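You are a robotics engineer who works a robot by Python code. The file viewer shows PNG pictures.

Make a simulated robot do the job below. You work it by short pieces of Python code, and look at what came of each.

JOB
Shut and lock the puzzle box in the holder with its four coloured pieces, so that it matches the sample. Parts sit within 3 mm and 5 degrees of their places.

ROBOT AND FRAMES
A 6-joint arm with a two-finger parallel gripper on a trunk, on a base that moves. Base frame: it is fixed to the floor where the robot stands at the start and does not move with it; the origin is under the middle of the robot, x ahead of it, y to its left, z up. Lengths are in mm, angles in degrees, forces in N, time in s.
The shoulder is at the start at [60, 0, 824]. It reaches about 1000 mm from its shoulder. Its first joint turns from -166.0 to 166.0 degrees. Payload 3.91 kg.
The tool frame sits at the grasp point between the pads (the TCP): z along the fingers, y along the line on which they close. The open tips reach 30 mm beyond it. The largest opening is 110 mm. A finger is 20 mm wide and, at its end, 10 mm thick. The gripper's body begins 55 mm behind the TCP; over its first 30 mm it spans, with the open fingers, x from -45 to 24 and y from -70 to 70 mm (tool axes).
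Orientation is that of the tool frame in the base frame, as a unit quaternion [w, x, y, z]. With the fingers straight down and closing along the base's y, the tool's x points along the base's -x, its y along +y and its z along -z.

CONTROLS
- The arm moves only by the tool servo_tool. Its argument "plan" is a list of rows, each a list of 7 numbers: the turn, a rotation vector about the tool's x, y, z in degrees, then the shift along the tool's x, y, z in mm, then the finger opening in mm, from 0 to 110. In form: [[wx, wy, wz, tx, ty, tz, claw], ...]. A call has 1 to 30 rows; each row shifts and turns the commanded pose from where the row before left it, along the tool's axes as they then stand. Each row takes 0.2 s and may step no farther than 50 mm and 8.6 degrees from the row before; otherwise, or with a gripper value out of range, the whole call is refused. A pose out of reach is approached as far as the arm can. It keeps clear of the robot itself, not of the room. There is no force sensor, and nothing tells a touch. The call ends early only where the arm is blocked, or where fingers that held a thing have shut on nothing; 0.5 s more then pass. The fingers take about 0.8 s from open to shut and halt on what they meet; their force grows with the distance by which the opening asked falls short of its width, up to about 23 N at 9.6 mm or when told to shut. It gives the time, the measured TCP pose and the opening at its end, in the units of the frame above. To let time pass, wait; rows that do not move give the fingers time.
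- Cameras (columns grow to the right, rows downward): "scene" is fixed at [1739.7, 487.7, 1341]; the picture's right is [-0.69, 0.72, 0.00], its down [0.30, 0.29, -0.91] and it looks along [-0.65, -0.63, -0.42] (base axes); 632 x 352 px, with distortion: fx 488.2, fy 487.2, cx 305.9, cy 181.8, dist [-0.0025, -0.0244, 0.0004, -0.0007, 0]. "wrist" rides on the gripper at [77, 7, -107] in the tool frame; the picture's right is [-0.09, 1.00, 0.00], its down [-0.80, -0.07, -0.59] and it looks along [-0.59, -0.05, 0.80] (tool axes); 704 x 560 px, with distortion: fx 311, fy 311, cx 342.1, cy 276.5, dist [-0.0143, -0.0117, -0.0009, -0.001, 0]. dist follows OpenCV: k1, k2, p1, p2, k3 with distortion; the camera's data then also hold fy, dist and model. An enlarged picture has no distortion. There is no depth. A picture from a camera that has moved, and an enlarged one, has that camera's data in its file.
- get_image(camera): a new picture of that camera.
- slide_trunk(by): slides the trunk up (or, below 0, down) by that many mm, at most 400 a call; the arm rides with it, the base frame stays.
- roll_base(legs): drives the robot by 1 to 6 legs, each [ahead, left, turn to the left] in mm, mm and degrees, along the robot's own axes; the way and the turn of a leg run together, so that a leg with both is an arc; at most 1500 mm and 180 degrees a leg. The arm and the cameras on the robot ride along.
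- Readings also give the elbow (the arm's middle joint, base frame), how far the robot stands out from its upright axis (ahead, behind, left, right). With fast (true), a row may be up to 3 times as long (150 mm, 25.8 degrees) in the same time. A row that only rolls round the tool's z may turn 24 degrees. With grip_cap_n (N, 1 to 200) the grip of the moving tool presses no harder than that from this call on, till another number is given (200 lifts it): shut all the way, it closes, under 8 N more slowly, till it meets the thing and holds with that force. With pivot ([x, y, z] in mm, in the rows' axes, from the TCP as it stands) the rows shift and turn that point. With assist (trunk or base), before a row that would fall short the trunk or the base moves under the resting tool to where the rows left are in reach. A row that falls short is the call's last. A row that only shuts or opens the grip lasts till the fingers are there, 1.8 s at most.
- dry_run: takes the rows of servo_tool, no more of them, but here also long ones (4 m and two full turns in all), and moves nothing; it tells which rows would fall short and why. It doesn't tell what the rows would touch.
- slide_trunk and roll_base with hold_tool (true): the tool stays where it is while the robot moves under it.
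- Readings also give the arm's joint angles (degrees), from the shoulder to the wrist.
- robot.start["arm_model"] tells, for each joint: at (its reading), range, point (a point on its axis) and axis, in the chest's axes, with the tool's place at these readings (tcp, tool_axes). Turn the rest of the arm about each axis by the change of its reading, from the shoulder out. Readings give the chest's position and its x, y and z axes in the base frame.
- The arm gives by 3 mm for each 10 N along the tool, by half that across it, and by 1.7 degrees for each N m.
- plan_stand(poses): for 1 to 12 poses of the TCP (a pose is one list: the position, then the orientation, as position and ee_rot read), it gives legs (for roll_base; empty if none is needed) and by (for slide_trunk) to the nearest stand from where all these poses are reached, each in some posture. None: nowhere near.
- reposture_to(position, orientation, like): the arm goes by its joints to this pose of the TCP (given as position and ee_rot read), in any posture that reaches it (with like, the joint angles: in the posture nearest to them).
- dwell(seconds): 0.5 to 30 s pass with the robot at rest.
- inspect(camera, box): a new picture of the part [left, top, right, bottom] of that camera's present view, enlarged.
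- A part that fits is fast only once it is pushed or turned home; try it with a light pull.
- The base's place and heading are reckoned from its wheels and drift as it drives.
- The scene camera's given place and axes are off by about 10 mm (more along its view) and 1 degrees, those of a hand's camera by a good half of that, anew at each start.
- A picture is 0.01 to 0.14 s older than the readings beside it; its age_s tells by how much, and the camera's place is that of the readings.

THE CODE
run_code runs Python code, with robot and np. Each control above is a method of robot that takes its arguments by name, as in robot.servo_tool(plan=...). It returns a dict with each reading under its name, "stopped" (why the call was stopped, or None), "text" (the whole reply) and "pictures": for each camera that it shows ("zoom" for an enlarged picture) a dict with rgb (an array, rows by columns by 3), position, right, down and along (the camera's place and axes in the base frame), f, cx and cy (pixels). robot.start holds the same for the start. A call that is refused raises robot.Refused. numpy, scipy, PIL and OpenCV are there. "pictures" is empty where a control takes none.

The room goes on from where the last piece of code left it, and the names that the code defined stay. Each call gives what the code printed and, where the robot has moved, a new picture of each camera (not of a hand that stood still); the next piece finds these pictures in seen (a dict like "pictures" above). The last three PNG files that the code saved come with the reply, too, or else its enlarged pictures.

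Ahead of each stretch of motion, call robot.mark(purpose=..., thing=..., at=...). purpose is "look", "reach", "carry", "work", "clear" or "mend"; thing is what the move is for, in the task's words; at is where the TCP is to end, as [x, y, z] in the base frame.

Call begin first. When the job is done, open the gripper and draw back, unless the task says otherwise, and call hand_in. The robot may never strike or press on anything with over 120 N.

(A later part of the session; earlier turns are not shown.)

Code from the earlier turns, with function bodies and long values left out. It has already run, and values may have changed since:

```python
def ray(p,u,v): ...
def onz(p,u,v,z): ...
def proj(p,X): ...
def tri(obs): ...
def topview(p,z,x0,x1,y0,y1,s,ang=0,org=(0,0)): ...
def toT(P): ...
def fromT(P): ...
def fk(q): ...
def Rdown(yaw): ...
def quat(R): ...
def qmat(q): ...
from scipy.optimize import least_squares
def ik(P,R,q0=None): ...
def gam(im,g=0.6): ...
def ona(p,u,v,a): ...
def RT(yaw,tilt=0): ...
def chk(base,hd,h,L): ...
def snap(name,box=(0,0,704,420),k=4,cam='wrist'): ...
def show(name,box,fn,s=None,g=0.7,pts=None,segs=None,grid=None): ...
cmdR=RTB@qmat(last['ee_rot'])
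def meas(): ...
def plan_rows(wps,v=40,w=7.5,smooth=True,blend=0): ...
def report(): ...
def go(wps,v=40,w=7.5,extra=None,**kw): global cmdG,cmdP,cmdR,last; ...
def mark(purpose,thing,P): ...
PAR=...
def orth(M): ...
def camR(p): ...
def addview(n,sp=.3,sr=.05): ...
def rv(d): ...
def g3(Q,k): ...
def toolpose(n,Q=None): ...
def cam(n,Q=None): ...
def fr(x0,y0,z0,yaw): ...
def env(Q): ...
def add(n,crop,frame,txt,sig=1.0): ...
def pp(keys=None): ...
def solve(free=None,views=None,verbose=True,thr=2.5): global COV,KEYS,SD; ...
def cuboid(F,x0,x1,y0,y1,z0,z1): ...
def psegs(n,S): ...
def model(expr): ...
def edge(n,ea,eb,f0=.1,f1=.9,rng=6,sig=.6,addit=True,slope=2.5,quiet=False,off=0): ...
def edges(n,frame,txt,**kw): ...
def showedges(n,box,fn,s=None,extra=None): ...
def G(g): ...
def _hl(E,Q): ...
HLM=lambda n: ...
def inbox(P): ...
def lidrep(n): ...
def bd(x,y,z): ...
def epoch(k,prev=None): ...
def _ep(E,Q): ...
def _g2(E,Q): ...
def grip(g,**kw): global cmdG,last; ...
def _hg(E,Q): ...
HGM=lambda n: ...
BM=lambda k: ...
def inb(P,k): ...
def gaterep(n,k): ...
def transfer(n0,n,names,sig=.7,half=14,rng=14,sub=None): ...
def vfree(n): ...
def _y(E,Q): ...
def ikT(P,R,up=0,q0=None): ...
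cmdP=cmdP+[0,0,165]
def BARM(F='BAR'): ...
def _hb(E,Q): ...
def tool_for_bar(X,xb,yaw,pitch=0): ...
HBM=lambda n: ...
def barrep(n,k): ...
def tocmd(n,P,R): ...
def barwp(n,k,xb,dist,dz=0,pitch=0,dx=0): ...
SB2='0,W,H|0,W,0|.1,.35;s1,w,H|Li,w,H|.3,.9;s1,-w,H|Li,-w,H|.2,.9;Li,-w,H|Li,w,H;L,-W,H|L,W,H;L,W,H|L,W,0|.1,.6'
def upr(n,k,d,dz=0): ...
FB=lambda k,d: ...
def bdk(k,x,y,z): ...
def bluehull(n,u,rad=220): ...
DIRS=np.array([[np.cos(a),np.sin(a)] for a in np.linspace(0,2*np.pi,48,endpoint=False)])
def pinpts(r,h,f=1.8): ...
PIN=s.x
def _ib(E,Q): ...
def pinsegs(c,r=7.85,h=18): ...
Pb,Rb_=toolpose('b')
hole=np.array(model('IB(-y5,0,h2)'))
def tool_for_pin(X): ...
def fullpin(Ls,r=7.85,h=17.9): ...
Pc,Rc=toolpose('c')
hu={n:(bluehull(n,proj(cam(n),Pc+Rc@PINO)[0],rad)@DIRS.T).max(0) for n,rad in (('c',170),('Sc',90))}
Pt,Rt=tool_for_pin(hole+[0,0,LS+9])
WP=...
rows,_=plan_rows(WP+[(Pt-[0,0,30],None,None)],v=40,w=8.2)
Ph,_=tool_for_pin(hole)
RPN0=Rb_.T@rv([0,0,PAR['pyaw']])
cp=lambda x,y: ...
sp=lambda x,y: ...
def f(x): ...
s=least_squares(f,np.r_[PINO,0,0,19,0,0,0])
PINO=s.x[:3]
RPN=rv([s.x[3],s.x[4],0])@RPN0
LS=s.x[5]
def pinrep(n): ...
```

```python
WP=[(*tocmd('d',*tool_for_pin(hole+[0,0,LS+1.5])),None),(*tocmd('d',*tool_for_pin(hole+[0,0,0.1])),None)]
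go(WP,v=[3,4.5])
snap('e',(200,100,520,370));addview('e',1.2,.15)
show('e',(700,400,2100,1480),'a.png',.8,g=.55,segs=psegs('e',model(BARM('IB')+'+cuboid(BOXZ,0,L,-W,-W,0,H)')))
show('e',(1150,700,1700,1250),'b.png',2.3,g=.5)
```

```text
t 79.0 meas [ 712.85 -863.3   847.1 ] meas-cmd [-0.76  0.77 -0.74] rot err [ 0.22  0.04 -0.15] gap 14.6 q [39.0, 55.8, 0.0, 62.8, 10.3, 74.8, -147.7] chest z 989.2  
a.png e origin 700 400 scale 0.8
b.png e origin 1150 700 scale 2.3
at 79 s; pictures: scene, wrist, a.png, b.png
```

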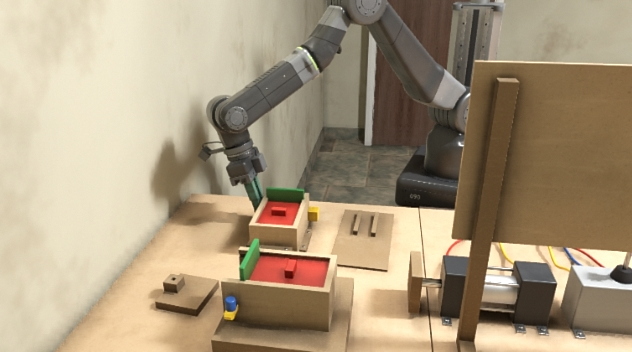

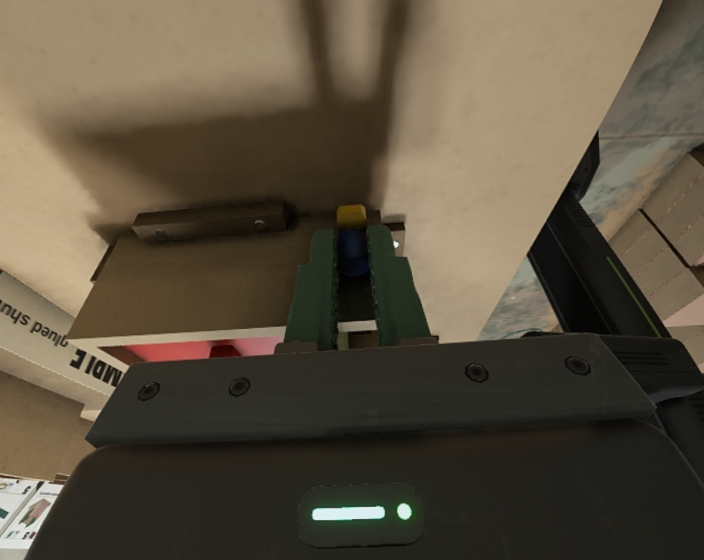

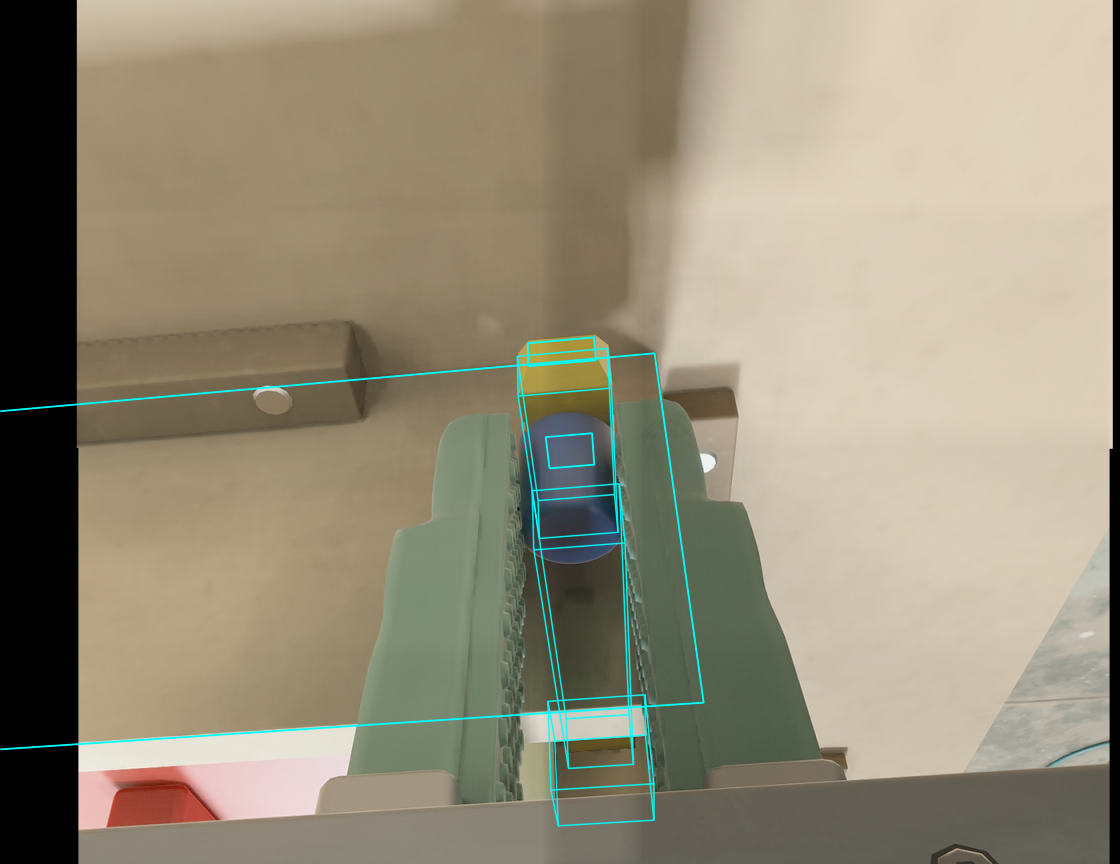

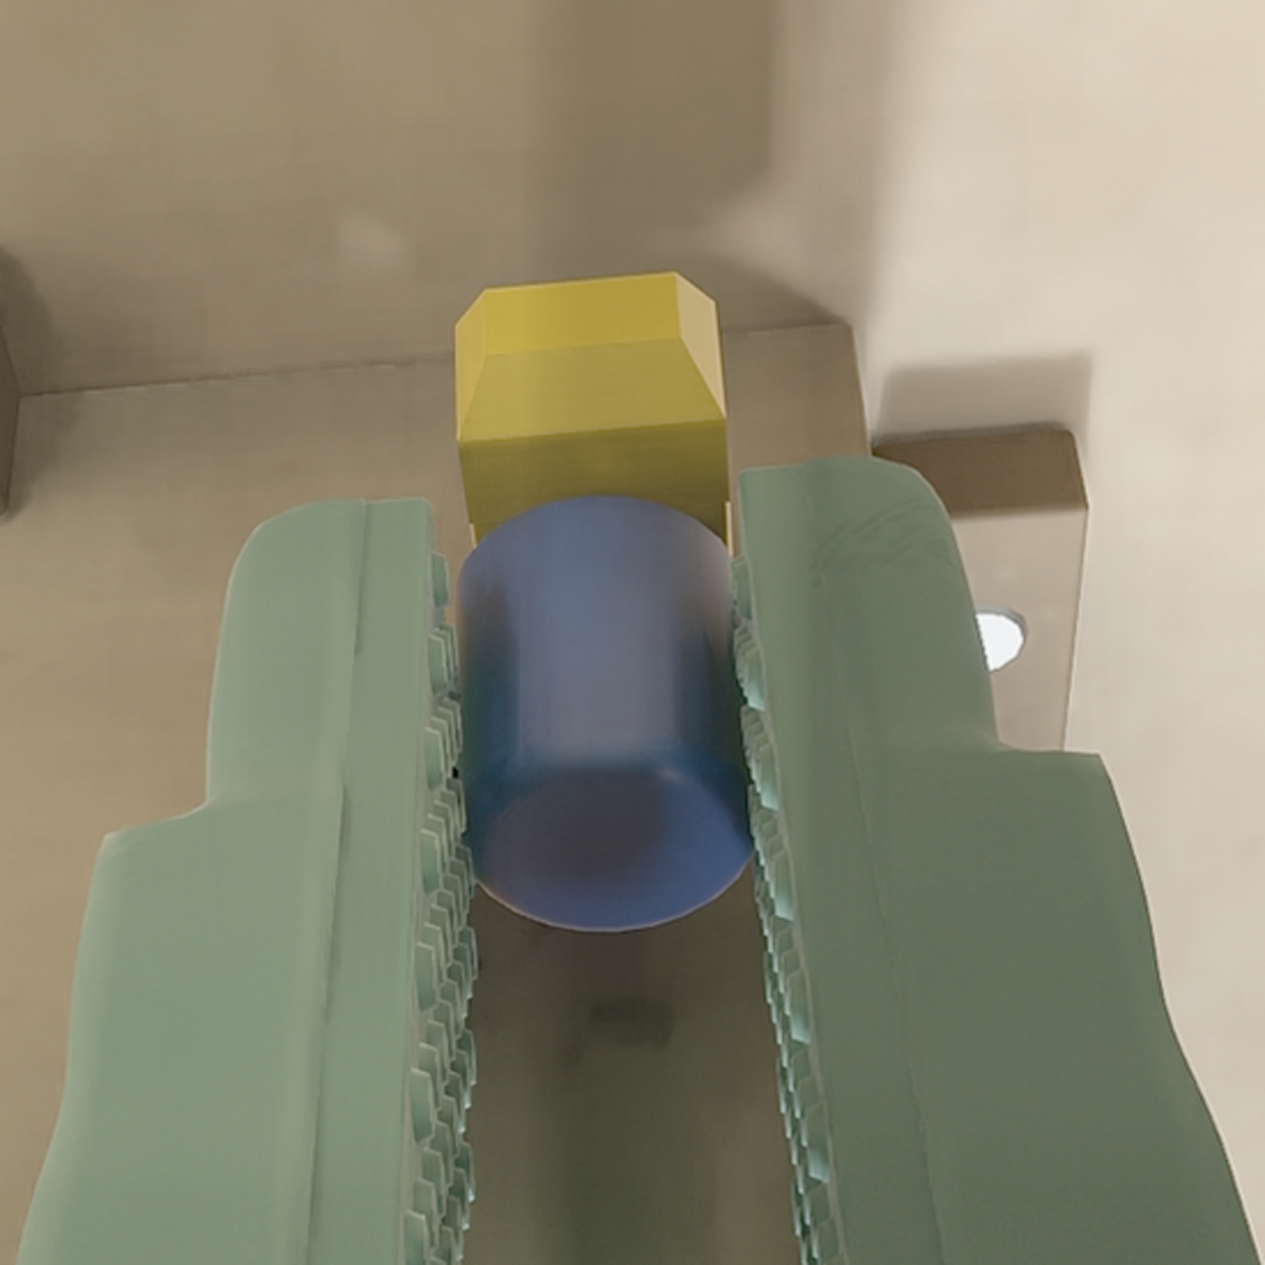

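```python
up=cmdP-30*cmdR[:,2];end=cmdP+[0,-14,105]
mark('clear','blue pin',end)
grip(40)
go([(up,None,55),(end,None,90)],v=[15,30])
snap('f',(60,0,600,370));addview('f',1.2,.15)
snap('Sf',(200,170,370,345),k=6,cam='scene')
show('f',(400,200,2000,1400),'a.png',.95,g=.6)
show('f',(1200,380,1700,880),'b.png',2.4,g=.55)
show('Sf',(1240,1050,2200,2060),'c.png',1.2)
```

```text
t 79.7 meas [ 711.69 -863.22  848.2 ] meas-cmd [-1.92  0.85  0.36] rot err [ 0.22  0.06 -0.3 ] gap 39.4 q [39.1, 55.8, 0.0, 62.8, 10.3, 74.9, -147.7] chest z 989.2  
t 81.3 meas [ 713.8  -878.86  954.2 ] meas-cmd [ 0.19 -0.79  1.36] rot err [ 0.33  0.1  -0.19] gap 89.3 q [39.8, 49.8, 0.0, 55.4, 9.7, 88.3, -145.9] chest z 989.2  
a.png f origin 400 200 scale 0.95
b.png f origin 1200 380 scale 2.4
c.png Sf origin 1240 1050 scale 1.2
at 81 s; pictures: scene, wrist, a.png, b.png, c.png
```

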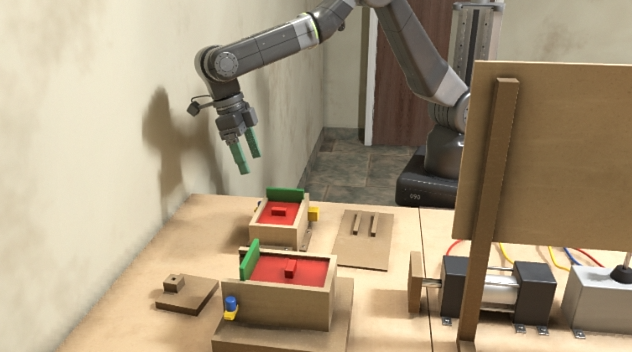

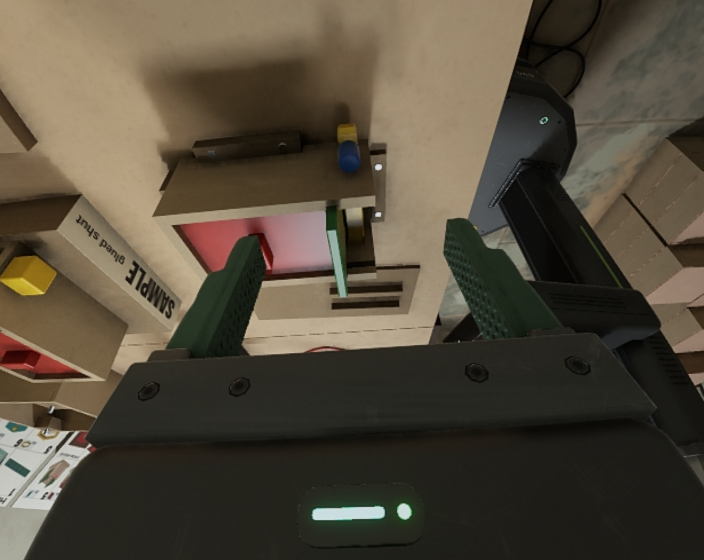

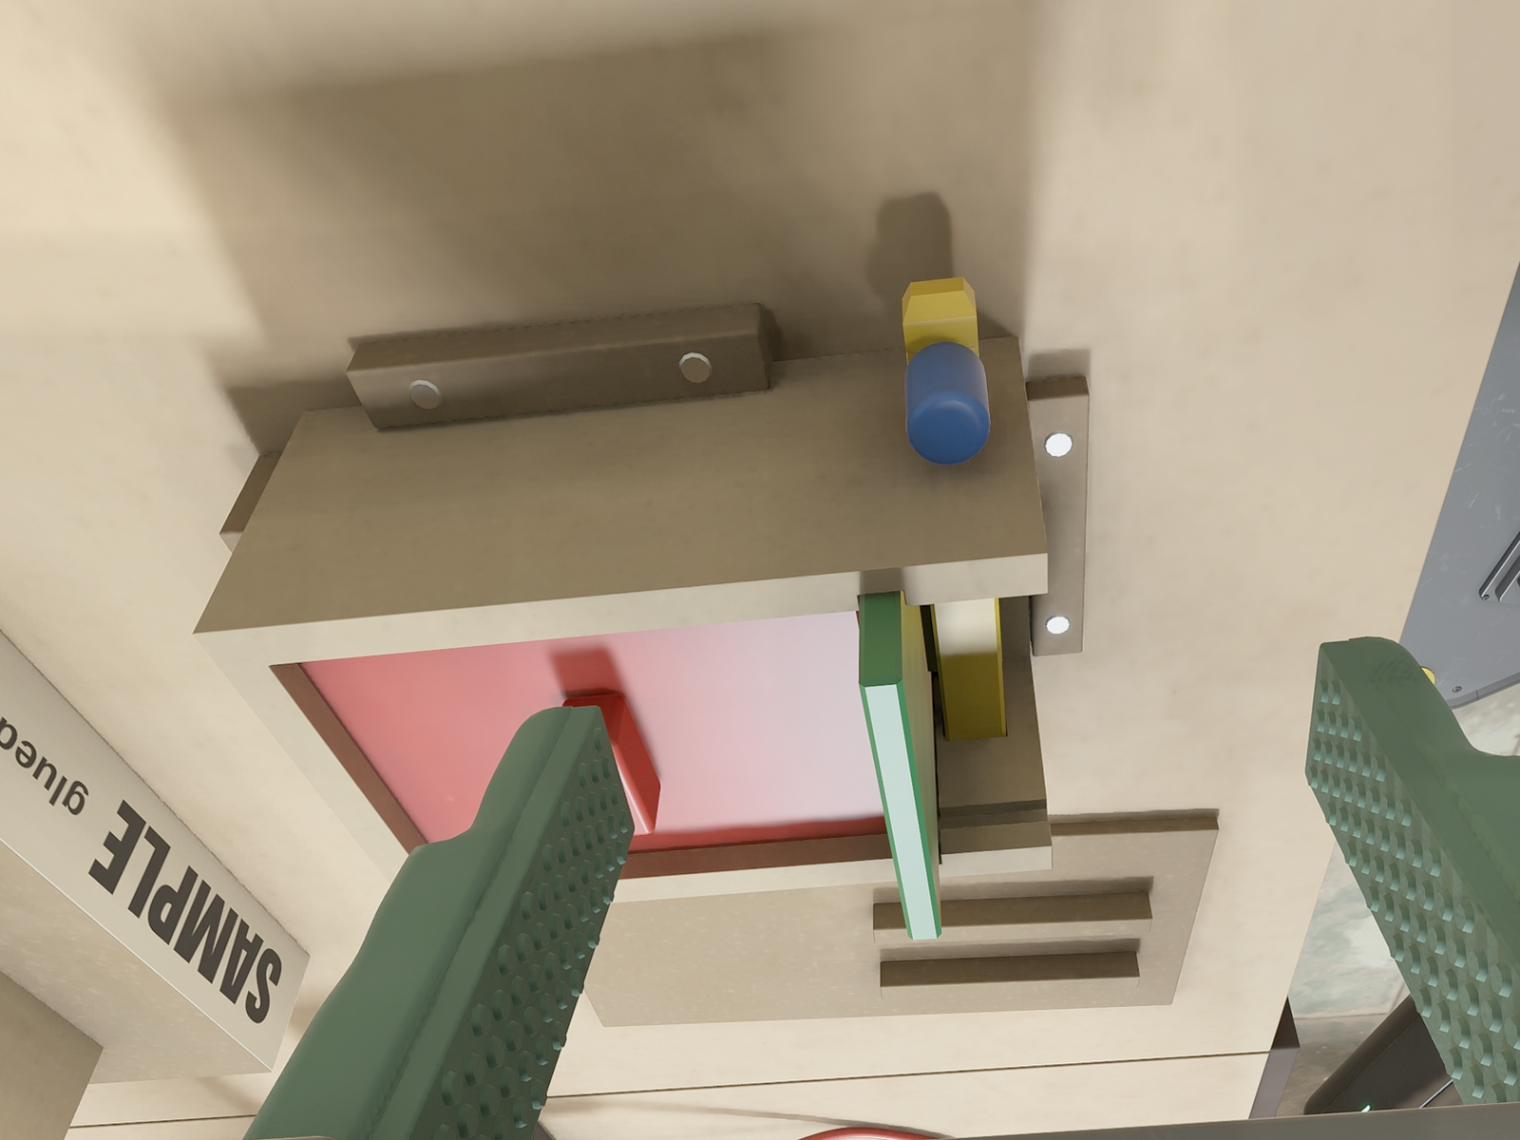

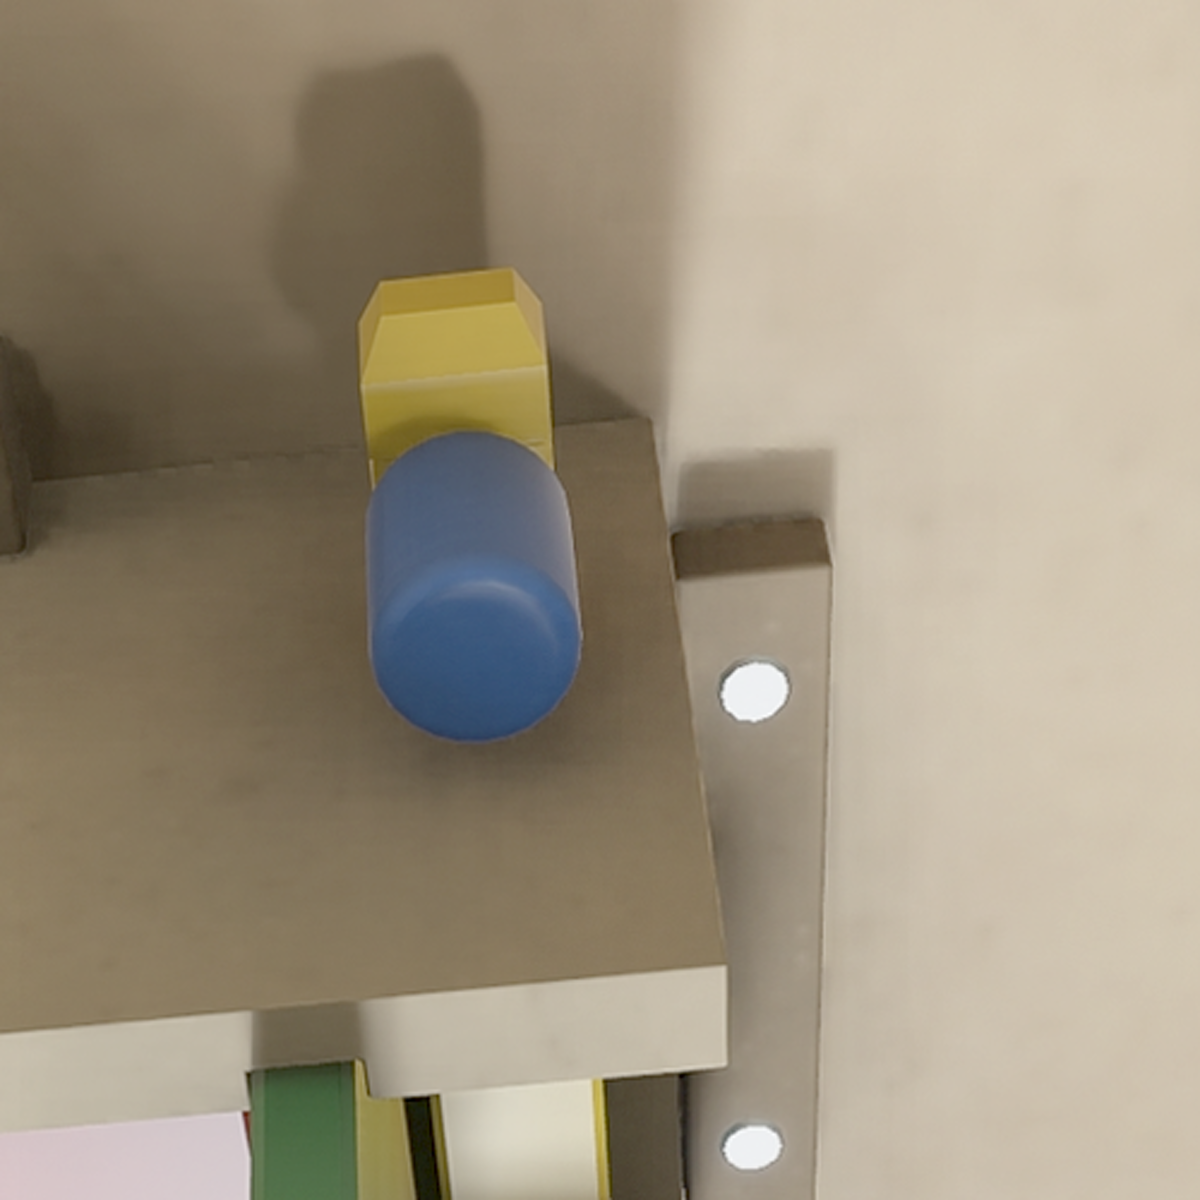

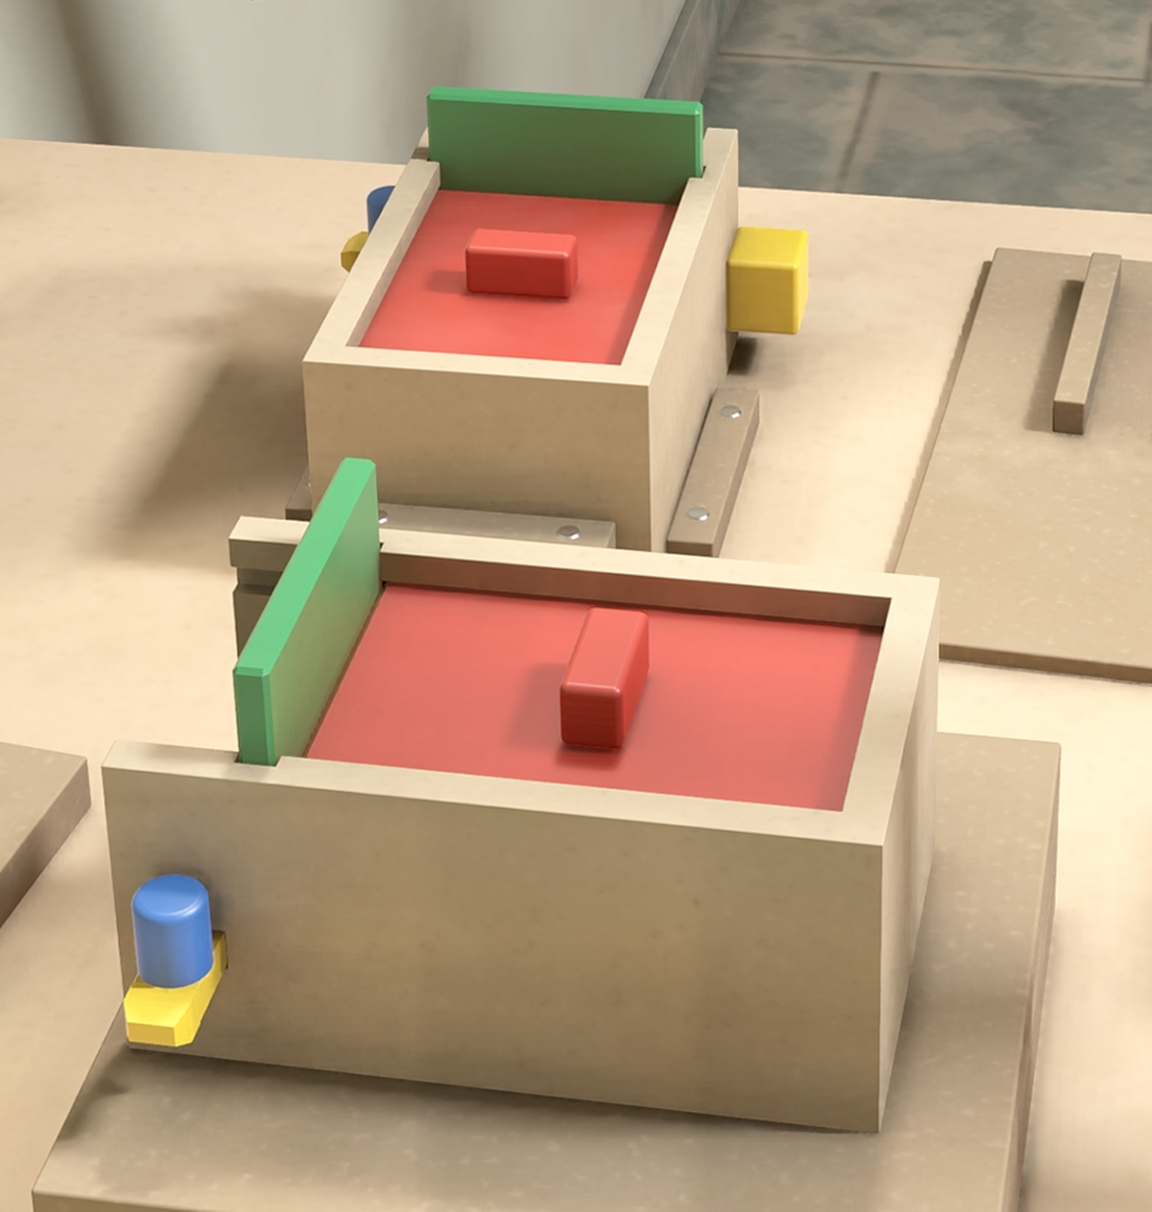

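```python
epoch('f','Z')
add('f',(400,200,.95),'BOXf','L,-W,H:194,633;Li,-w,H:269,665;0,W,H:1053,867',1.5)
add('f',(1200,380,2.4),'BOXf','0,-W,H:727,965;0,-w,H:728,1067;0,-W,0:651,417;s1,-sw,H:245,1072',.8)
add('f',(1200,380,2.4),'PT','f1x,f1y,scz2:754,692;f2x,f2y,scz2:752,1148',1)
PAR.update(jx=16.7,jd=0,jz=29.6)
add('f',(1200,380,2.4),'BOXf','jx+w4,W+jd-y4,jz-h4:380,281;jx-w4,W+jd-y4,jz-h4:513,267;jx+w2,W+jd-y3,jz+h2:360,387;jx-w2,W+jd-y3,jz+h2:547,366',1)
edges('Sf','BOXf',SB2+';0,w,H|0,W,H',rng=4,quiet=True)
solve(free=vfree('f')+['efx','efy','efw','jx','jd'],views=['f','Sf']);pp('efx efy efw jx jd')
def pinin(n,F,rad):
    c0=np.array(model(f'{F}(16.8,W-y5,29.9+h2)'));h=(bluehull(n,proj(cam(n),c0+[0,0,9])[0],rad)@DIRS.T).max(0)
    s=least_squares(lambda x:np.r_[(proj(cam(n),pinpts(7.85,17.9,1.6)@rv([x[3],x[4],0]).T+c0+x[:3])@DIRS.T).max(0)-h,x[:3]/1.,x[3:]/3],np.zeros(5),loss='soft_l1');print(F,'pin offset, tilt',s.x,np.std(s.fun))
pinin('f','BOXf',110);pinin('Sf','SAMP',70)
HOME=lambda F:f'cuboid({F},s0+.5,s1-.5,-gl,gl,H,fl+gh)+cuboid({F},98.6-nx,98.6+nx,-ny,ny,66,66+nh)+cuboid({F},16.8-wh,16.8+wh,W,W+yh,29.9-hh,29.9+hh)'
sg=model(HOME('BOXf')+'+'+HOME('SAMP'))+pinsegs(np.array(model('BOXf(16.8,W-y5,29.9+h2)')))+pinsegs(np.array(model('SAMP(16.8,W-y5,29.9+h2)')))
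show('Sf',(1300,1100,2060,2000),'a.png',1.5,segs=psegs('Sf',sg))
```

```text
Sf rms 0.34; f rms 0.54; cost 5.8
efx=0.26±0.14, efy=-0.92±0.12, efw=0.38±0.06, jx=16.60±0.13, jd=0.26±0.14
BOXf pin offset, tilt [ 0.2   0.21 -0.26  1.86 -1.63] 1.3401918180819845
SAMP pin offset, tilt [-0.61  0.22  0.38 -0.08  0.33] 0.3823429096249364
a.png Sf origin 1300 1100 scale 1.5
at 81 s; pictures: a.png
```

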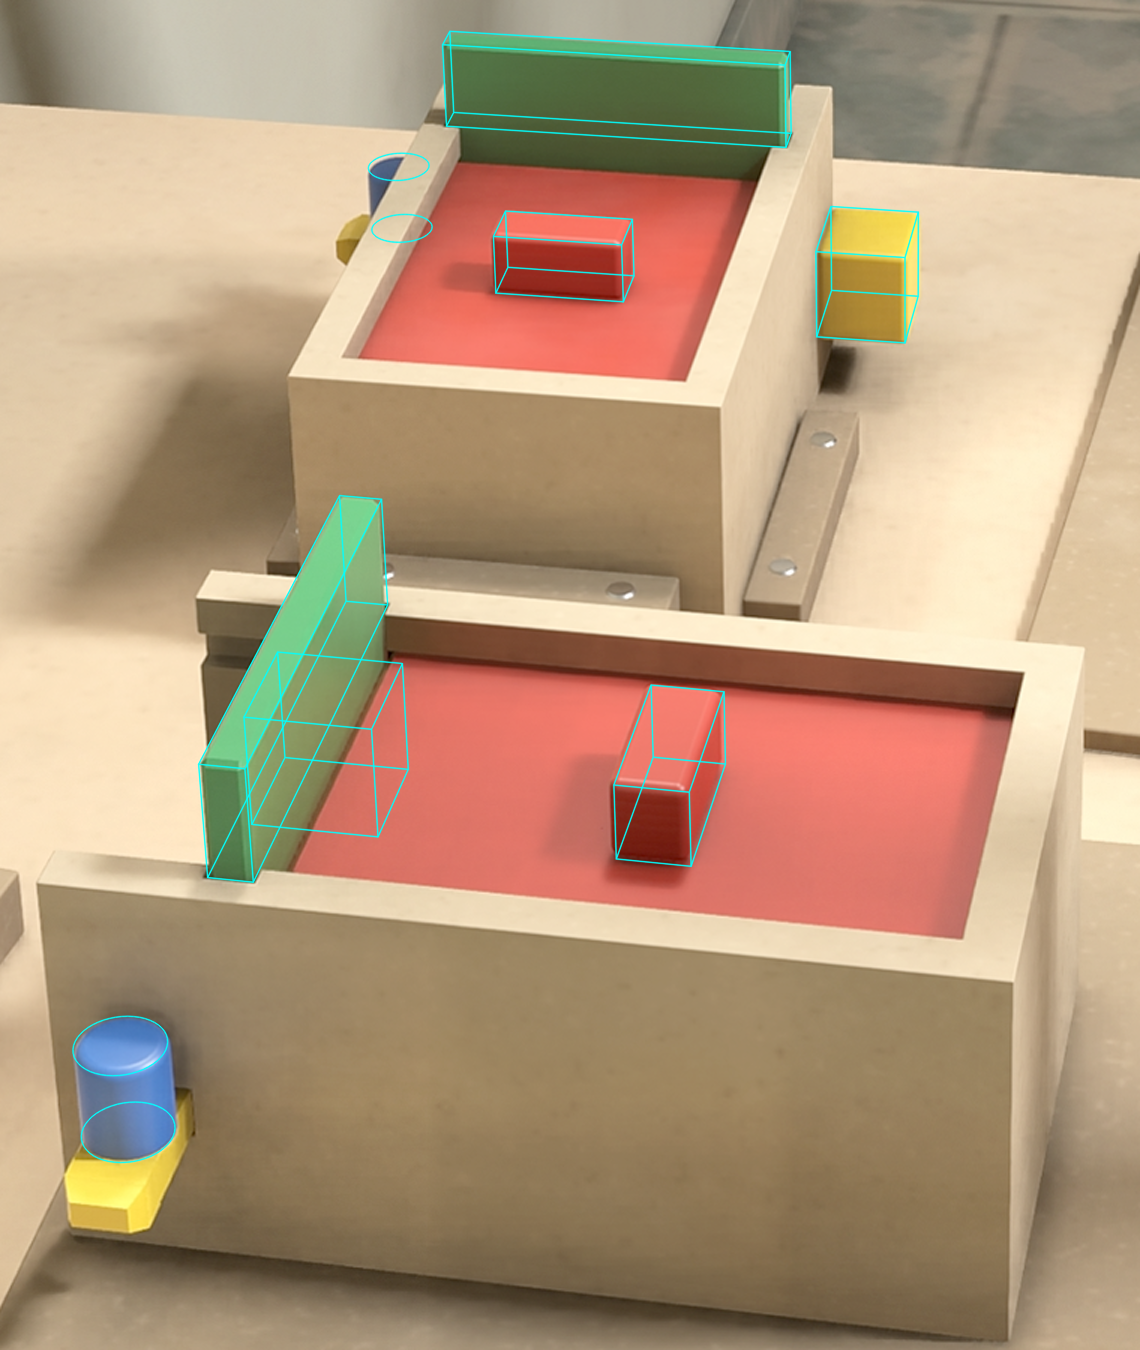

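Request:
hand_in()

```text
Handed in.
```

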